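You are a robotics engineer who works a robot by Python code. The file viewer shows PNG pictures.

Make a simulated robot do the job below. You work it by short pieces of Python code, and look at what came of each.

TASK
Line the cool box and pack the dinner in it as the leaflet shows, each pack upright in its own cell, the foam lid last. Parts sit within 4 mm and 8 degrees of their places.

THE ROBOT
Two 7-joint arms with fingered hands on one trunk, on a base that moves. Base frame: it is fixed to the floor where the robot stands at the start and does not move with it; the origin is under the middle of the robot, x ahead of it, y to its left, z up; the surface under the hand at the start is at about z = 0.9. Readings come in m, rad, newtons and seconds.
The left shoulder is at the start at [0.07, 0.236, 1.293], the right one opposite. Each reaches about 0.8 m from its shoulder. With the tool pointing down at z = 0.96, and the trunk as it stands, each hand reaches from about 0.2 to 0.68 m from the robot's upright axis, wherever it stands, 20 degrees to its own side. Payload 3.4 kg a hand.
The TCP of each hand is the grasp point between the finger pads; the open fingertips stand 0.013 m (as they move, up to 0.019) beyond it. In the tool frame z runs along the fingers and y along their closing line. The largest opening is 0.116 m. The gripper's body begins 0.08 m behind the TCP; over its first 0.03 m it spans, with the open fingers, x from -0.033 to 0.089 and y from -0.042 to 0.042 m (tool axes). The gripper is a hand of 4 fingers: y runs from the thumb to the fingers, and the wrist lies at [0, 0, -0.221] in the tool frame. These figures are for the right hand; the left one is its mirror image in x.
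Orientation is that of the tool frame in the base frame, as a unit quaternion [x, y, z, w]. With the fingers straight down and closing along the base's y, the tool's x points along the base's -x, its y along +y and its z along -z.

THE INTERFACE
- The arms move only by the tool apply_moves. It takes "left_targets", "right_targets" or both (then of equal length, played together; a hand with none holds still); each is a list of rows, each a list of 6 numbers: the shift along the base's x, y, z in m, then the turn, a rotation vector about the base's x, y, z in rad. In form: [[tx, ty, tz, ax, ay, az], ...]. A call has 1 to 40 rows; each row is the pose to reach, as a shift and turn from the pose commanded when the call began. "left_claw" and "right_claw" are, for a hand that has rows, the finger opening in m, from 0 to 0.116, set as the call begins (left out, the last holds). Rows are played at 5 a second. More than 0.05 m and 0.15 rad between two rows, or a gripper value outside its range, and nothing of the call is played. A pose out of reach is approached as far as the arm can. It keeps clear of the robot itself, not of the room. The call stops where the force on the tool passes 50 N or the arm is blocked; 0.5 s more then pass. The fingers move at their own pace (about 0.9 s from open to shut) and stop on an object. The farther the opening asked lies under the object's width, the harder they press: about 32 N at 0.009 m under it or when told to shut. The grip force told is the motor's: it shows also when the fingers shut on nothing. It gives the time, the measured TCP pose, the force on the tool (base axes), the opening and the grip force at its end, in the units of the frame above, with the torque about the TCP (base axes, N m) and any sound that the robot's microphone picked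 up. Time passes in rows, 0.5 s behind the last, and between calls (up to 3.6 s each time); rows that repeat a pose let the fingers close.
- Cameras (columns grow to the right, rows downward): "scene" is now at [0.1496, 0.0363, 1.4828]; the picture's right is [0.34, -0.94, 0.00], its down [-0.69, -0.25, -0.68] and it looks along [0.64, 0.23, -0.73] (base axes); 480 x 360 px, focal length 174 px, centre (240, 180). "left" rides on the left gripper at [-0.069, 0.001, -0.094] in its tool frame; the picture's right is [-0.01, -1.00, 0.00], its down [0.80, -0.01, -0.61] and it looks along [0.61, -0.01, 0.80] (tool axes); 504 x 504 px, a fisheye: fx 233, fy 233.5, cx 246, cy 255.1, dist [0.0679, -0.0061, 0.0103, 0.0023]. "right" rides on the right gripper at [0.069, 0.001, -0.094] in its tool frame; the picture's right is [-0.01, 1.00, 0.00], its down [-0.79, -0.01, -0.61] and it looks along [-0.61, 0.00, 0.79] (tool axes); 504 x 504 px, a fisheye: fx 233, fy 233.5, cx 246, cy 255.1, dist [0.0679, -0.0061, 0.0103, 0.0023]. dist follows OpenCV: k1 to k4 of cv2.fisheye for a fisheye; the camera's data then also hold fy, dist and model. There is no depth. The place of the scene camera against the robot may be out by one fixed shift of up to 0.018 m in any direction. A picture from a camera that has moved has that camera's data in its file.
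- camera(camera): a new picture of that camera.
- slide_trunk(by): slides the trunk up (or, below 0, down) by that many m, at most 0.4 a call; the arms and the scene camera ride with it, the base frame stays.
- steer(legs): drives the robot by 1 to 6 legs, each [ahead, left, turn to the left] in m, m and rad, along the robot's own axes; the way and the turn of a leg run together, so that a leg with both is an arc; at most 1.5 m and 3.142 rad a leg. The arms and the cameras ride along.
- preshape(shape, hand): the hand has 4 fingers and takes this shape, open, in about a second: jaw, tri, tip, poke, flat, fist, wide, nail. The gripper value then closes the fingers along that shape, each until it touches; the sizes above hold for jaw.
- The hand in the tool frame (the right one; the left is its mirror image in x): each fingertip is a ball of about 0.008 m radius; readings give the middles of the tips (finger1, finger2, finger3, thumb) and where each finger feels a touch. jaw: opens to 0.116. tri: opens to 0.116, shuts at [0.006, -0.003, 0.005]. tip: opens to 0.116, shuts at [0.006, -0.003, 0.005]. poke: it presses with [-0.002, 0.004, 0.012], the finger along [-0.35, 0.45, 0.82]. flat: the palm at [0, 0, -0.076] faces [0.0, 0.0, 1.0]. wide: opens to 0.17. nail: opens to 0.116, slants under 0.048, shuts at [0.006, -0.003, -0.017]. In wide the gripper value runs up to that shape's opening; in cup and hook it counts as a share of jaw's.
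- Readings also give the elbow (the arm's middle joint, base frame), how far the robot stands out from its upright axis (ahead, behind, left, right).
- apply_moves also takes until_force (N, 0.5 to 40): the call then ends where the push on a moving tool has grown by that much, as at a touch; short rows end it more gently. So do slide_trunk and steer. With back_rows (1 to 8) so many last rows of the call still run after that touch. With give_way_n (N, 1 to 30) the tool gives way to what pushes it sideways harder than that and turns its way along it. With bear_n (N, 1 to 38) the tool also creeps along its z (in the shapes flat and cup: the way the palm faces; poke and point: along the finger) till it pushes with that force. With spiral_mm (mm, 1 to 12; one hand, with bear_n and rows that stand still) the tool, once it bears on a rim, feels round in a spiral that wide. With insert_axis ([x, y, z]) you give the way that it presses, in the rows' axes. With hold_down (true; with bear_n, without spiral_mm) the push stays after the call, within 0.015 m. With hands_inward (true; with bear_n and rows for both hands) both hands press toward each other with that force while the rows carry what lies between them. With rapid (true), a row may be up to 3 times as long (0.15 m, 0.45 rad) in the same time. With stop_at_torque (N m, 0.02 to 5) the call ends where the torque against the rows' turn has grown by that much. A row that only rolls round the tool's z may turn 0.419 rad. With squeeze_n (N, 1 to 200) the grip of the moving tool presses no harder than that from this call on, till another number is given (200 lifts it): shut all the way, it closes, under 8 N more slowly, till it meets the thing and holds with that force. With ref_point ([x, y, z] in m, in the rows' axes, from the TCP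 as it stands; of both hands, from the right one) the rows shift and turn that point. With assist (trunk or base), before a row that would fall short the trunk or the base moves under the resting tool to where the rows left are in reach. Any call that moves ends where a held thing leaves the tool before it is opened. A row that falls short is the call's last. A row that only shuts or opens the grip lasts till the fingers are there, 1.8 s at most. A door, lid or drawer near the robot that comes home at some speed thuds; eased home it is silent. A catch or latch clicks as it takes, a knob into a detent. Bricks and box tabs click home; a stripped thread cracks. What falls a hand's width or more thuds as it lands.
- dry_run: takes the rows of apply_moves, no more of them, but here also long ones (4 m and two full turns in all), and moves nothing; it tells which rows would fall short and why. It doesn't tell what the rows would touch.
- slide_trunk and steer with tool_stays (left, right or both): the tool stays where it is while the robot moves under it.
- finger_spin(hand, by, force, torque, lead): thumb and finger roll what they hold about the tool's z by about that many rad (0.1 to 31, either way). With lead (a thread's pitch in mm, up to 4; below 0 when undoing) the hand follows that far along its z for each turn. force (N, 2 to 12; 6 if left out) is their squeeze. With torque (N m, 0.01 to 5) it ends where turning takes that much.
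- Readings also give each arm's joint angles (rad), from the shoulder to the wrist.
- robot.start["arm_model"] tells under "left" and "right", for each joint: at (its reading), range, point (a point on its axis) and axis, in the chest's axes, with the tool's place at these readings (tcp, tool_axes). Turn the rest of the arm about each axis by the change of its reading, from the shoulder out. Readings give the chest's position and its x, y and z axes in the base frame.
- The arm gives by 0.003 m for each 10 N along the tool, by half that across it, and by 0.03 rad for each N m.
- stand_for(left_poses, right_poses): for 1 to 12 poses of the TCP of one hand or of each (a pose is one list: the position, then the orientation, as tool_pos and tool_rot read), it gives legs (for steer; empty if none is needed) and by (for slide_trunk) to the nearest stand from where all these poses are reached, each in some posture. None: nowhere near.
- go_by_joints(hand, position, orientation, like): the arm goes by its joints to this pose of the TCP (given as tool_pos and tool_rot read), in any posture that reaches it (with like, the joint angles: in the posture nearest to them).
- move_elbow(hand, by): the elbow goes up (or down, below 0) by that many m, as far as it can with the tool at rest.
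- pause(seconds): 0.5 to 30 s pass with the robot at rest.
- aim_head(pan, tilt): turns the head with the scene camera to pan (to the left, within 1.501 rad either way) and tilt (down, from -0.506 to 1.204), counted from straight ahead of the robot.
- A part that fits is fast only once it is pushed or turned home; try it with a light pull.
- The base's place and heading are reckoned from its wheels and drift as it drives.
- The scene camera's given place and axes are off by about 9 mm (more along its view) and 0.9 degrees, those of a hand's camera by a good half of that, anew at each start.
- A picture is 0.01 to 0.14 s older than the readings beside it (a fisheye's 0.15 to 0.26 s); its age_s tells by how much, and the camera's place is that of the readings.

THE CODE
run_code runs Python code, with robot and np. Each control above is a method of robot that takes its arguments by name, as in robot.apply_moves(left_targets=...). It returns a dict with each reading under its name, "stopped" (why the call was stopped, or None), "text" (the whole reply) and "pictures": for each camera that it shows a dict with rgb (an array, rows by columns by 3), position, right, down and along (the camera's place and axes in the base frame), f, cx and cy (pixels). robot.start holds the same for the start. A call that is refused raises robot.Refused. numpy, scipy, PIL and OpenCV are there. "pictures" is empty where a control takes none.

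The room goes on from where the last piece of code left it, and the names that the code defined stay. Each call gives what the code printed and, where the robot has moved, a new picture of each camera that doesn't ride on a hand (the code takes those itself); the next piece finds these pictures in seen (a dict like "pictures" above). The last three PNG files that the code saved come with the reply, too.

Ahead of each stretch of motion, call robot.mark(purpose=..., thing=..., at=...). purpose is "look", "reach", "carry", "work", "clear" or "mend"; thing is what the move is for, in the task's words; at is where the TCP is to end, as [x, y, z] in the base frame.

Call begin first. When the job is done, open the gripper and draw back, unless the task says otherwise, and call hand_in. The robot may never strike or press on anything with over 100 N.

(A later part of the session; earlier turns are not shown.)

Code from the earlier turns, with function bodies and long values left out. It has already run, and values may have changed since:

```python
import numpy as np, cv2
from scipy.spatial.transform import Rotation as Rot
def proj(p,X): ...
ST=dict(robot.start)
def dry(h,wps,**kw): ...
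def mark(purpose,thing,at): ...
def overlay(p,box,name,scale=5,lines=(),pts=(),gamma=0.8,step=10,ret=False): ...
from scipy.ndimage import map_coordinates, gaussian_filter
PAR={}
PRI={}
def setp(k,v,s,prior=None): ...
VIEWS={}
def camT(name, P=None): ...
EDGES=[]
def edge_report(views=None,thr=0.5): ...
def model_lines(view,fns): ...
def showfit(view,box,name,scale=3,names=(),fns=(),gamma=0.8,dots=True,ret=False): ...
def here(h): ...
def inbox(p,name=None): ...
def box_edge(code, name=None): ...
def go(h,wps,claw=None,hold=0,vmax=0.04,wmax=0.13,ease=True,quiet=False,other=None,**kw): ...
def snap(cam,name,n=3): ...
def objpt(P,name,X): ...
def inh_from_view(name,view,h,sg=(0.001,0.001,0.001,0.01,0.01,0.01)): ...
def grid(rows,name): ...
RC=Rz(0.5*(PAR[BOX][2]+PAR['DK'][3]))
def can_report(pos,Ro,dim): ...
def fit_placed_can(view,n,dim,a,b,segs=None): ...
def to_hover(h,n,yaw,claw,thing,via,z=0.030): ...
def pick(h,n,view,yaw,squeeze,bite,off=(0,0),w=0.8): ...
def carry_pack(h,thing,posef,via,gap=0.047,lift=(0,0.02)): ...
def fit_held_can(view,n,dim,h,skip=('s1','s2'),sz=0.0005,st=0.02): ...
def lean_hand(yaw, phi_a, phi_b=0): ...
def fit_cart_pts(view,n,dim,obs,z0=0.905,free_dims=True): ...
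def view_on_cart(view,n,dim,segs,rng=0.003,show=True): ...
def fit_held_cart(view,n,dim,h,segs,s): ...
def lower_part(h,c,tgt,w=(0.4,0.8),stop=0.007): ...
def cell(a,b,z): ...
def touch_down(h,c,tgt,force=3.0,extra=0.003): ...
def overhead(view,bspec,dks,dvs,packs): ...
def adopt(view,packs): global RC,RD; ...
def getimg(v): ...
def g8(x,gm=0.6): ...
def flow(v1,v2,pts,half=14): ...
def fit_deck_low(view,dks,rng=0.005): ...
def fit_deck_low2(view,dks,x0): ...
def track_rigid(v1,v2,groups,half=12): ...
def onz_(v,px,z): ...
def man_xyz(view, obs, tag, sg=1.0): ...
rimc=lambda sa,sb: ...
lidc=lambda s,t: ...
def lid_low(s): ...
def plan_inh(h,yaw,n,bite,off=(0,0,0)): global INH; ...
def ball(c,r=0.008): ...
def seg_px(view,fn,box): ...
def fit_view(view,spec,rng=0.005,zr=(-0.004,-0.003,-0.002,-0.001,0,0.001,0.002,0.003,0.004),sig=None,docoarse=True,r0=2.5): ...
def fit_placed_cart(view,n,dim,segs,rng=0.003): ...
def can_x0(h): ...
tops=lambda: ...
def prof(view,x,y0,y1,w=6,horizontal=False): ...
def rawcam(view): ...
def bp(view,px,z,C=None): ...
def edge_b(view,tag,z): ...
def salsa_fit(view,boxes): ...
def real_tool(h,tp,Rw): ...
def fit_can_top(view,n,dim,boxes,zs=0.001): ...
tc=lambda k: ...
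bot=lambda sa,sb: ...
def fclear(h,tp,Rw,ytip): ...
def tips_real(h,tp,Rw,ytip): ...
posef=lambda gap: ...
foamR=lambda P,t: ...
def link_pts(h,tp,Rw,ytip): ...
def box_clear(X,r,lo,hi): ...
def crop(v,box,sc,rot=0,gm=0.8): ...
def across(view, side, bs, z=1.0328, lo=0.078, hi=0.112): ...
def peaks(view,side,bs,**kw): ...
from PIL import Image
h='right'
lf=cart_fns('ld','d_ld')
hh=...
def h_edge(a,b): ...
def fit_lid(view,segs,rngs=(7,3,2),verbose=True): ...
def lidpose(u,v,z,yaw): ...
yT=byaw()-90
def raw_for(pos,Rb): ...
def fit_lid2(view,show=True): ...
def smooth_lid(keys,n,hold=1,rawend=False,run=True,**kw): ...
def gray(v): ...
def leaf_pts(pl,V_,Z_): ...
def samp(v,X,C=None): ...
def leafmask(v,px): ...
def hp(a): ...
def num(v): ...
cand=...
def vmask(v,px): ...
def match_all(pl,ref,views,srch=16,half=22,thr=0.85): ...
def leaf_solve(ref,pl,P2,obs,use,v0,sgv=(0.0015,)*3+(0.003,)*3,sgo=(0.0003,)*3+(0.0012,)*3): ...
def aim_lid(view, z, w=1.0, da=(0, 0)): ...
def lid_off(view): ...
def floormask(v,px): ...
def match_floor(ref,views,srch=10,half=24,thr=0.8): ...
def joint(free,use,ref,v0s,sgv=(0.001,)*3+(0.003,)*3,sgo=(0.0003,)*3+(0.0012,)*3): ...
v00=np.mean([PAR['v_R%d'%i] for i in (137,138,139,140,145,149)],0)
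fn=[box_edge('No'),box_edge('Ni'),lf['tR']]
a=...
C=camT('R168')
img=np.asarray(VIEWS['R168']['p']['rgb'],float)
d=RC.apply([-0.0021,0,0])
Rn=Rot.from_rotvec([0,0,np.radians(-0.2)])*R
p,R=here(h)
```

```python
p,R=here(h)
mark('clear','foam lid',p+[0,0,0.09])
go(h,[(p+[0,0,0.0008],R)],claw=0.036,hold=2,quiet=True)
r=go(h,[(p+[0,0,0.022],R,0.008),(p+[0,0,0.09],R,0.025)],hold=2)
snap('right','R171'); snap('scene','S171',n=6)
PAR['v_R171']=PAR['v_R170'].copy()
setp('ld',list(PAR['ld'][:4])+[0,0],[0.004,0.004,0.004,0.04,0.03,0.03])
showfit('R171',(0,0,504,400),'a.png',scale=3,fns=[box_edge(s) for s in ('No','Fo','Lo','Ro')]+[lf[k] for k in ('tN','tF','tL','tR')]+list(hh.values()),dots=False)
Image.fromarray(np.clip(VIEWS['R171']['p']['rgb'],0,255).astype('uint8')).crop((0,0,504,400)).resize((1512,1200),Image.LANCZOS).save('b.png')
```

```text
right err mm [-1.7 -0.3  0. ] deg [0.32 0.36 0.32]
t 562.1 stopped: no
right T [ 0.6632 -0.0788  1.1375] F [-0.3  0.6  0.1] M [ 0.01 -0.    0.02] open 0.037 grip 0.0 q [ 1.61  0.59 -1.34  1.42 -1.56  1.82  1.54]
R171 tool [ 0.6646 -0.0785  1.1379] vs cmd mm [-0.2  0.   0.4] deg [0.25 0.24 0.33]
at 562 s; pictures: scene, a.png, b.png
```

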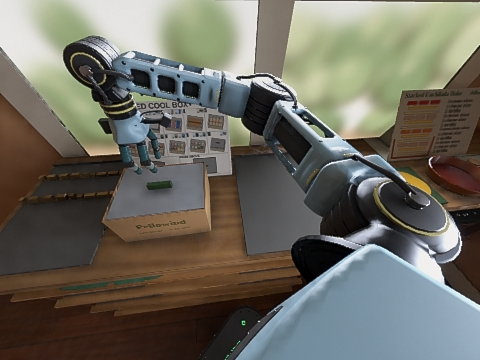

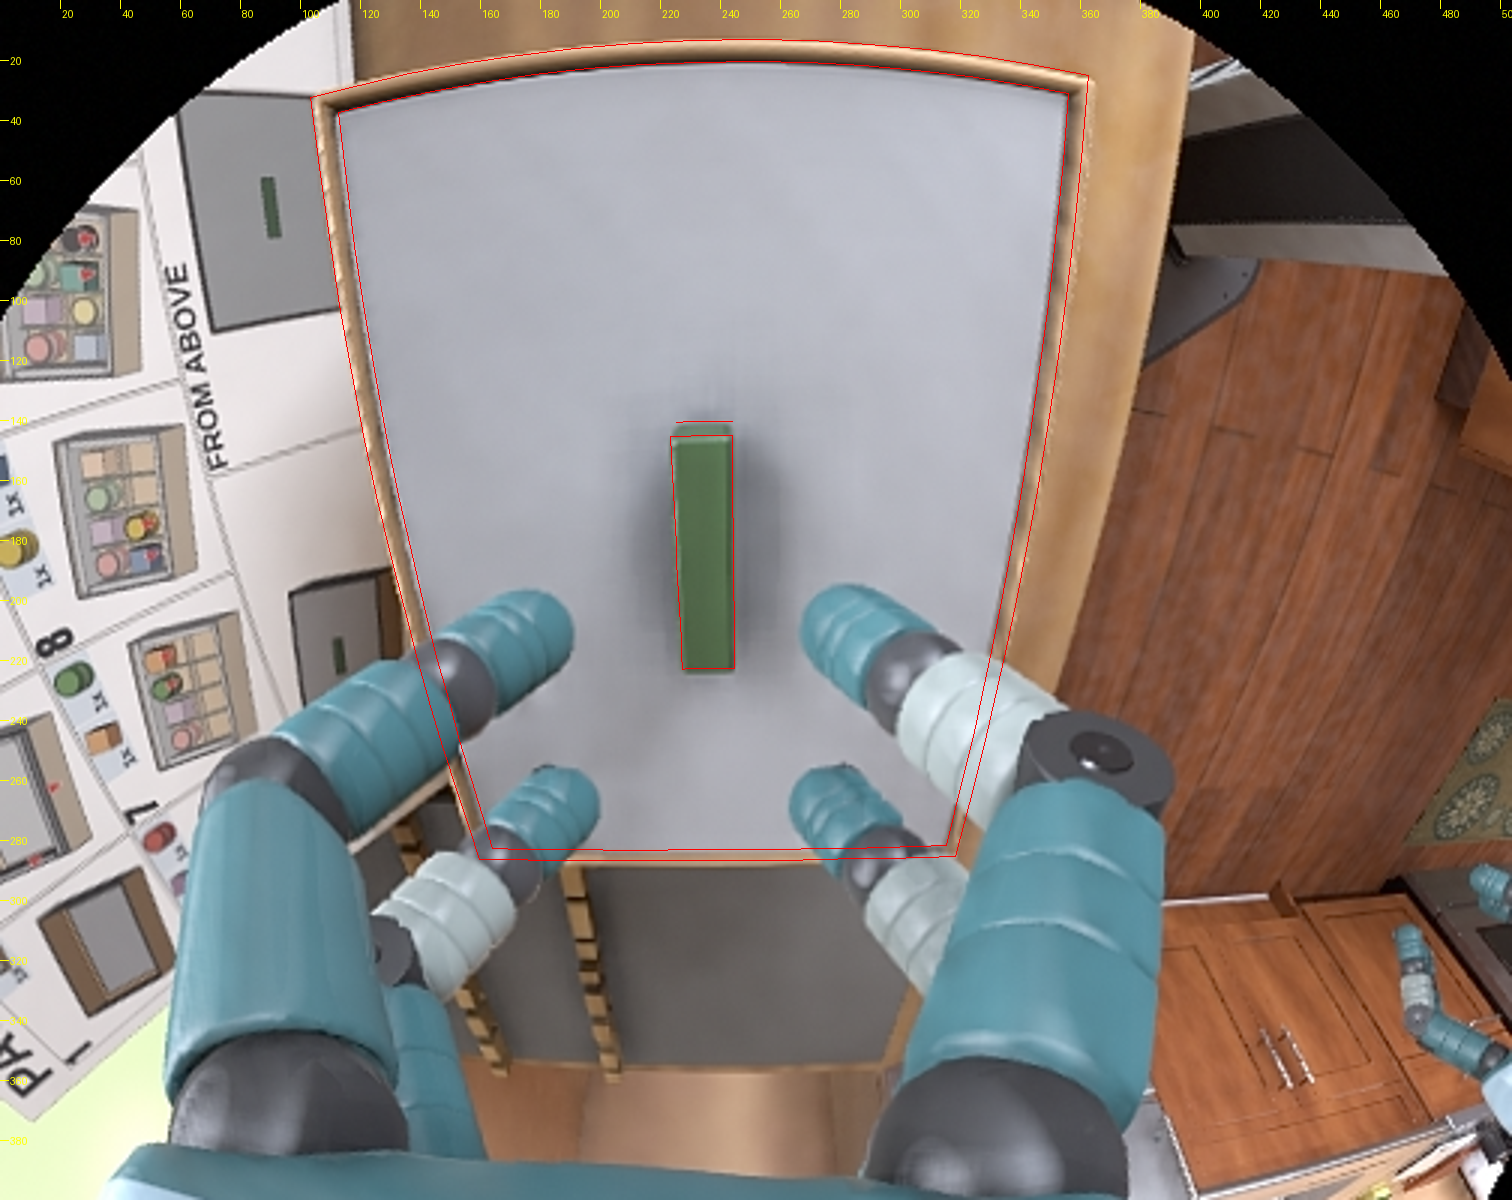

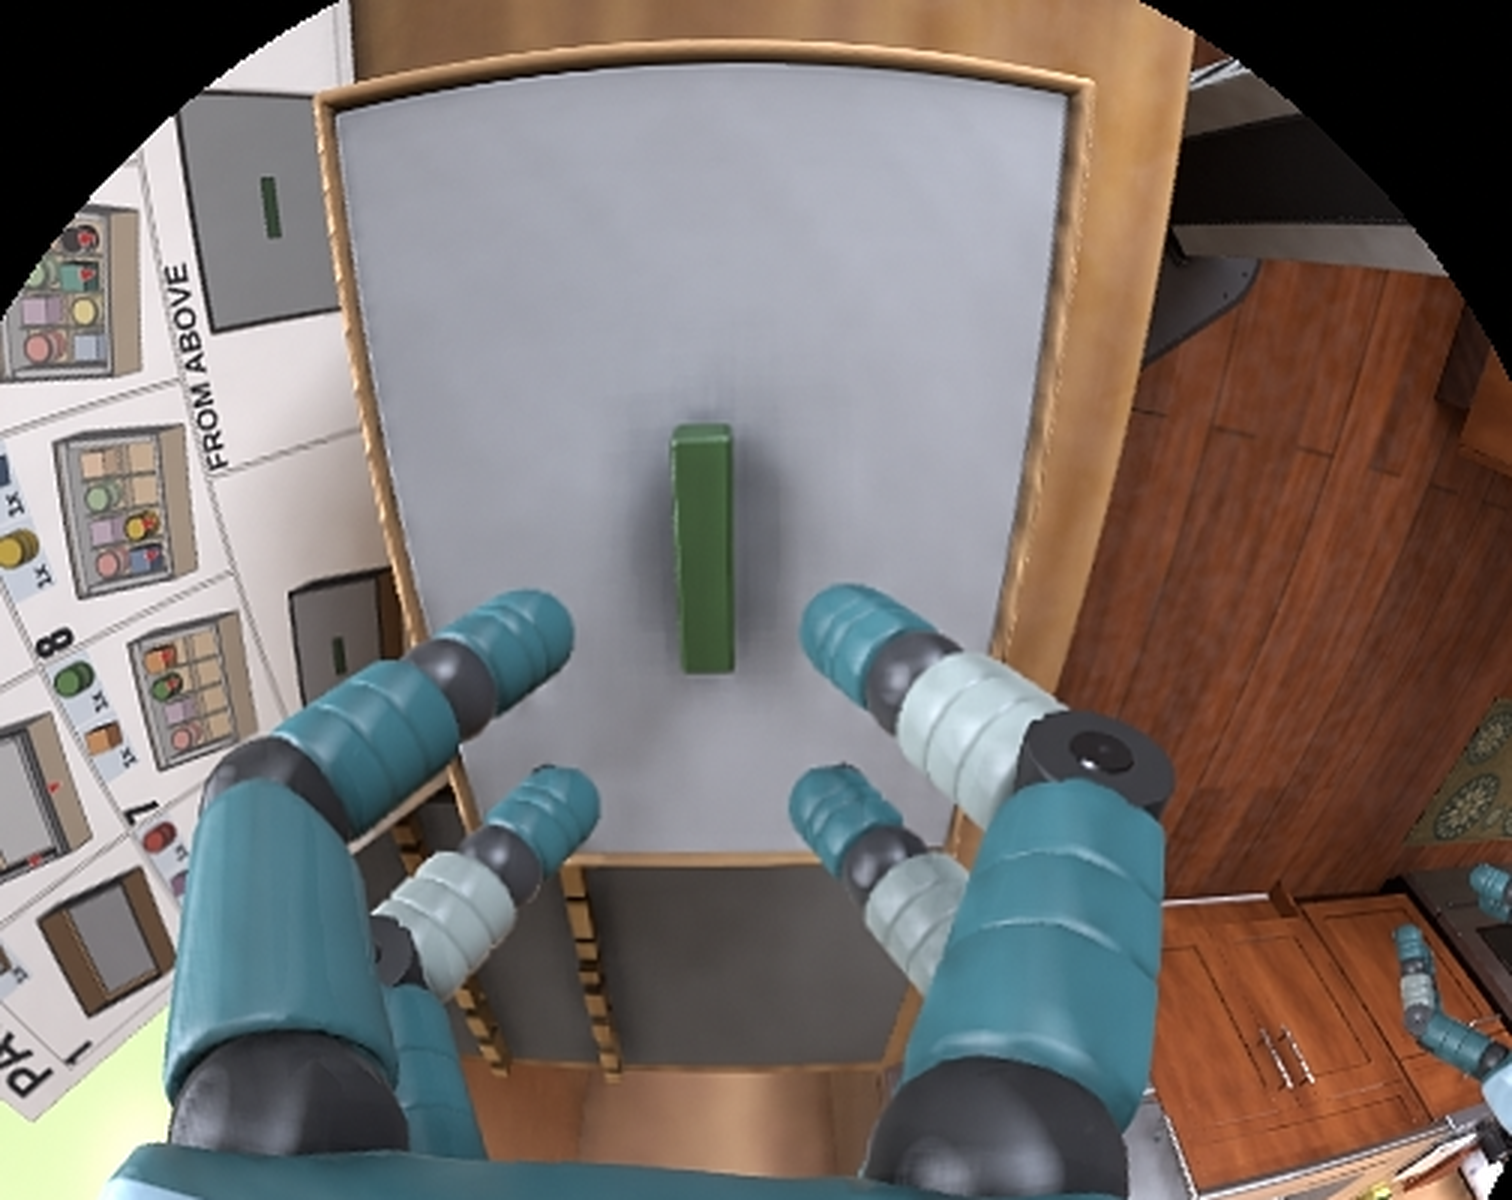

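```python
PRI['v_R171']=PAR['v_R171'].copy()
fit_view('R171',[('Ro',box_edge('Ro'),(120,5,350,35)),('Fo',box_edge('Fo'),(100,40,140,205)),('No',box_edge('No'),(330,35,370,205)),('Lo',box_edge('Lo'),(195,278,268,295))],docoarse=False,r0=3,sig=[0.002]*3+[0.003]*3)
fit_lid('R171',[(lf['tF'],(125,10,345,40)),(lf['tL'],(105,45,145,200)),(lf['tR'],(330,40,360,205)),(lf['tN'],(195,278,268,292)),(hh['tL'],(215,150,232,215)),(hh['tR'],(238,150,252,215)),(hh['tN'],(229,215,243,230))],rngs=(2,1.5,1.5))
print('lid in box frame mm',(1000*inbox(PAR['ld'][:3])).round(1),'yaw off',(np.degrees(PAR['ld'][3])-yT).round(2),'rim z',PAR['rim'][5].round(4))
```

```text
n 117 median|r| 0.21 rms 0.54
R171 fv1Fo 20 -0.13 1.01
v_R171 [ 3.6 -0.7  2.2  0.6  4.2 -9.2] +- [0.7 0.6 0.3 2.2 2.3 2.4]
tool [ 0.6605 -0.0779  1.1358] cmd [ 0.6648 -0.0785  1.1375]
n 270 median|r| 0.23 rms 0.62
lid [ 661.5  -76.3 1030.9] [-86.41   0.74  -1.29] sd [0.12 0.19 0.21] [0.12 0.19 0.16]
in tool [ -1.74  -1.9  104.86] rel deg [ 1.16 -1.17  0.13]
lid in box frame mm [  -2.1    1.5 1030.9] yaw off 0.19 rim z 1.0328
at 562 s; pictures: none, as the robot has not moved
```

```python
EDGES[:]=[e for e in EDGES if e['view']!='R171']
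PAR['v_R171']=PAR['v_R170'].copy()
joint(['R170','R171'],cand,'R170',v00)
setp('ld',[0.6625,-0.0770,1.0310,np.radians(yT),0,0],[0.004,0.004,0.004,0.04,0.03,0.03])
fit_lid('R171',[(lf['tF'],(125,10,345,40)),(lf['tL'],(105,45,145,200)),(lf['tR'],(330,40,360,205)),(lf['tN'],(195,278,268,292)),(hh['tL'],(215,150,232,215)),(hh['tR'],(238,150,252,215)),(hh['tN'],(229,215,243,230))],rngs=(2,1.5,1.2))
print('lid vs box centre mm',(1000*RC.inv().apply(PAR['ld'][:3]-cell(0,0,0))).round(1),'yaw off',(np.degrees(PAR['ld'][3])-yT).round(2))
edge_report(['R171'])
showfit('R171',(90,0,380,300),'a.png',scale=4,fns=[],dots=True)
Image.fromarray(np.clip(VIEWS['S171']['p']['rgb'],0,255).astype('uint8')).crop((80,130,240,250)).resize((1440,1080),Image.LANCZOS).save('c.png')
```

```text
floor Counter({'R170': 40, 'R171': 39, 'R137': 32, 'R138': 31, 'R140': 30, 'R145': 29, 'R149': 25, 'R150': 25, 'R139': 23, 'R146': 23, 'R147': 18, 'R153': 15, 'R151': 12, 'R152': 12})
plane [ 0.8762 -0.0373  0.5574] rms 0.39
[ 1.5  1.8  0.6  1.9 -0.2 -7.9] sd [0.4 0.2 0.3 0.6 0.4 0.5]
R170 lid in cell mm [  -1.7    -0.8  1031.23] dyaw -0.05 normal [ 0.0021 -0.0034]
[ 1.3  1.   0.6  2.8 -1.  -7.8] sd [0.5 0.3 0.5 0.7 0.5 0.5]
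R171 lid in cell mm [  -1.45   -0.18 1120.75] dyaw -0.08 normal [ 0.     -0.0041]
n 169 median|r| 0.25 rms 0.48
lid [ 662.7  -77.4 1030.9] [-86.58   1.21  -0.14] sd [0.11 0.18 0.2 ] [0.12 0.17 0.16]
in tool [ -0.62   0.22 106.99] rel deg [1.45 0.12 0.2 ]
lid vs box centre mm [  -1.2   -0.7 1030.9] yaw off 0.02
R171 ld4 16 -0.74 0.27
R171 ld6 4 0.78 0.08
at 562 s; pictures: a.png, c.png
```

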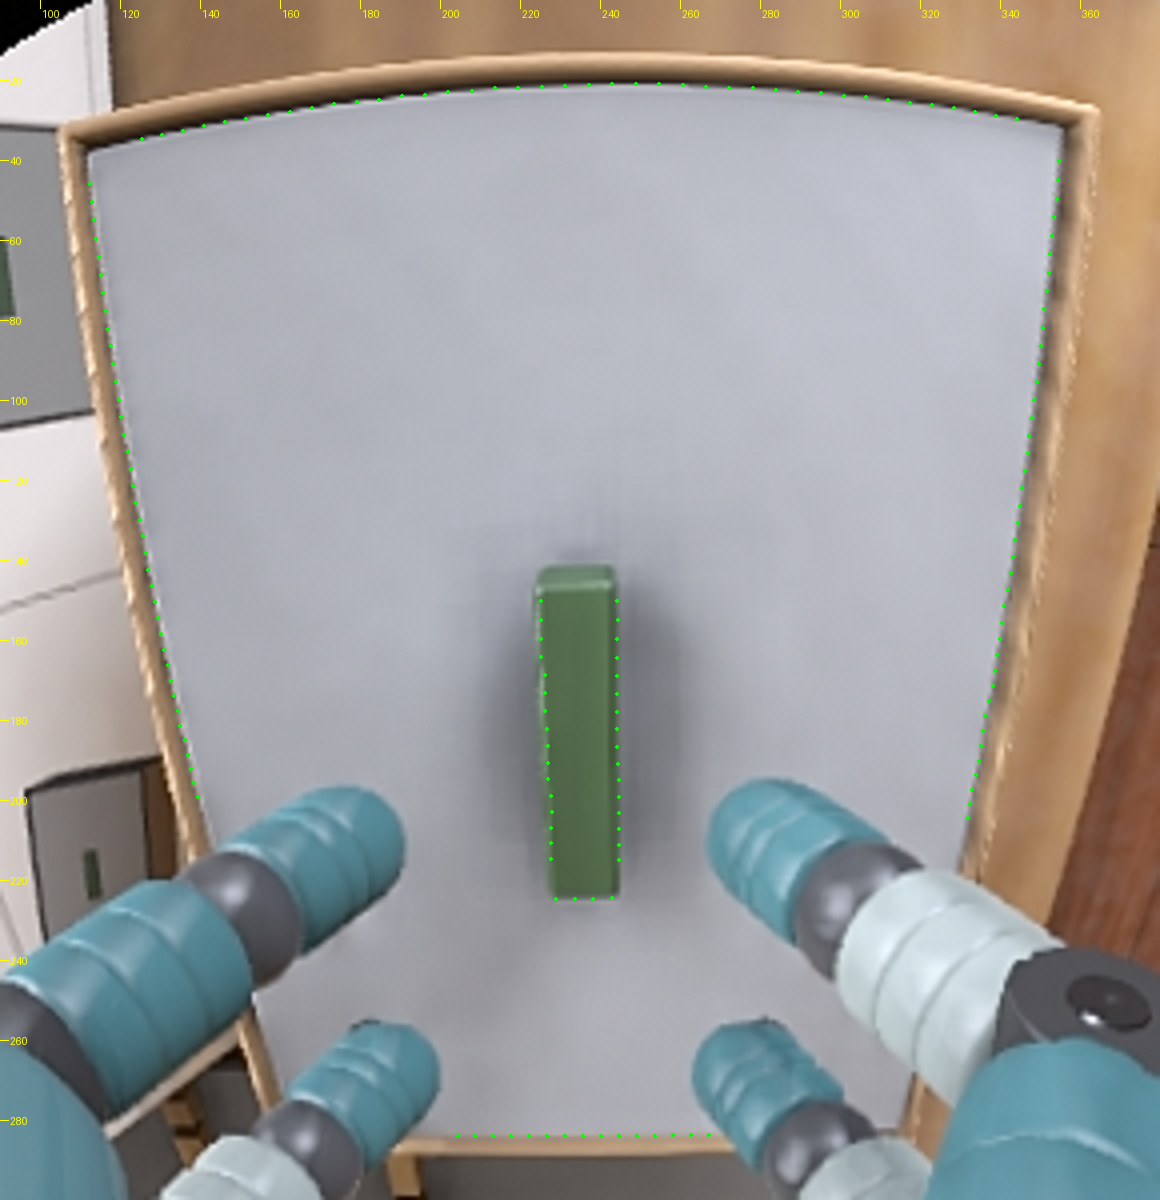

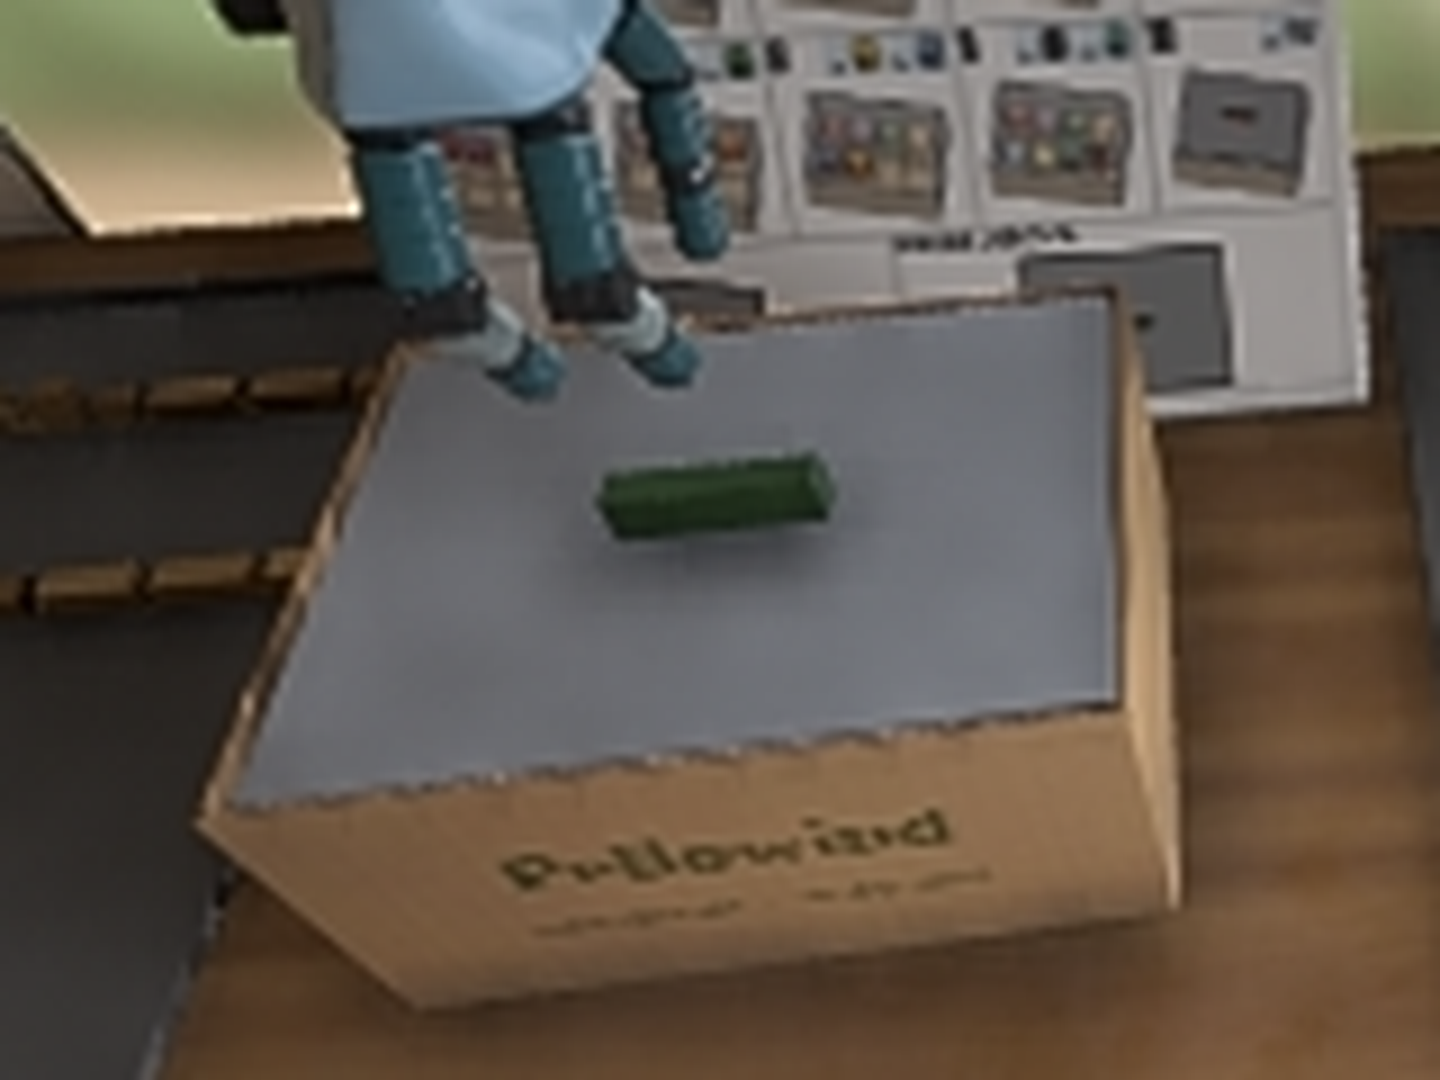

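```python
p,R=here(h)
tg=np.array([0.655,-0.33,1.17])
mark('clear','foam lid',tg)
rr=dry(h,[(tg,R,0.04)])
if 'every row' in rr['text']:
    r=go(h,[(tg,R,0.04)],claw=0.06,hold=1)
snap('scene','S172',n=6)
Image.fromarray(np.clip(VIEWS['S172']['p']['rgb'],0,255).astype('uint8')).resize((1440,1080),Image.LANCZOS).save('c.png')
print(ST['left_opening'],ST['right_opening'])
```

```text
8 rows: every row is in reach
right fingertips at the last pose, as now bent (base frame): [[0.696, -0.101, 1.165], [0.68, -0.066, 1.165], [0.727, -0.045, 1.165], [0.743, -0.079, 1.166]]
right err mm [-2.3 -1.6 -1.7] deg [0.2  0.13 0.22]
t 564.2 stopped: no
right T [ 0.6527 -0.3316  1.1683] F [-0.6 -0.9  0.4] M [-0.01  0.02  0.01] open 0.0596 grip 0.1 q [ 1.66  1.48 -1.24  2.16 -1.31  1.92  1.43]
0.0388 0.0596
at 564 s; pictures: scene, c.png
```

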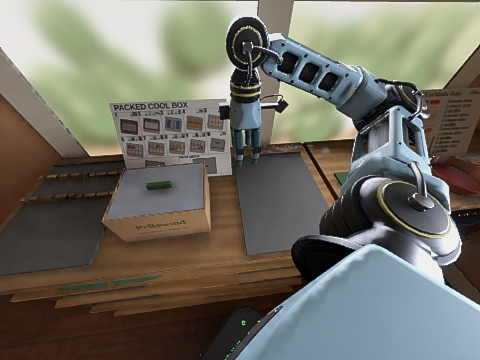

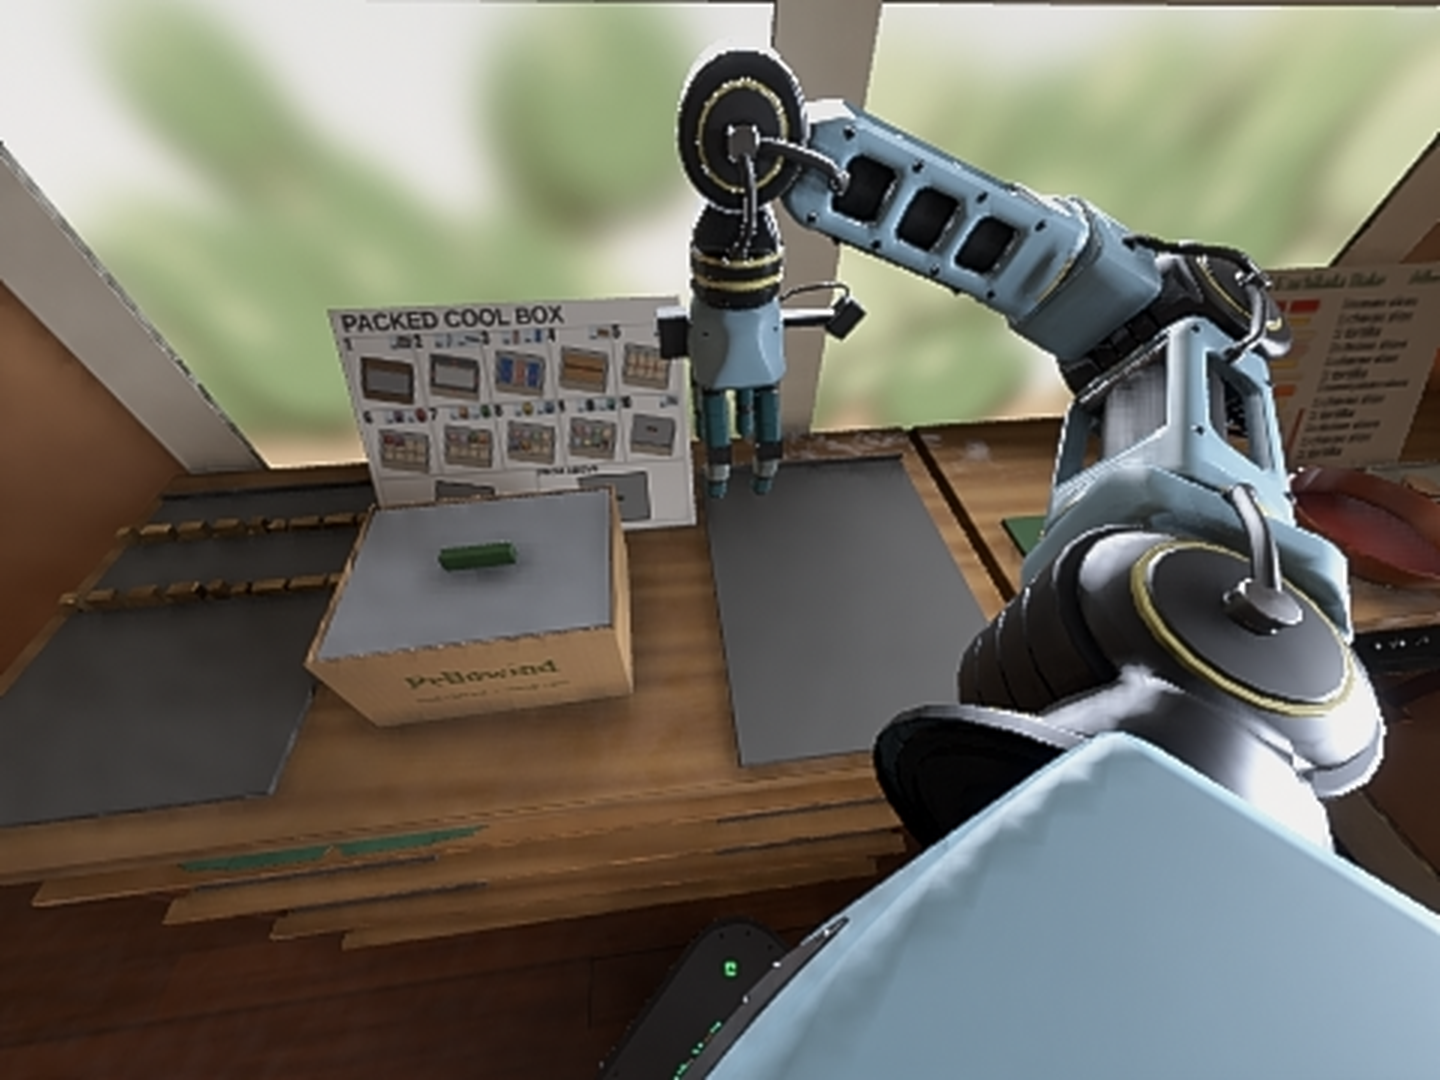

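Request:
hand_in()

```text
Handed in.
```

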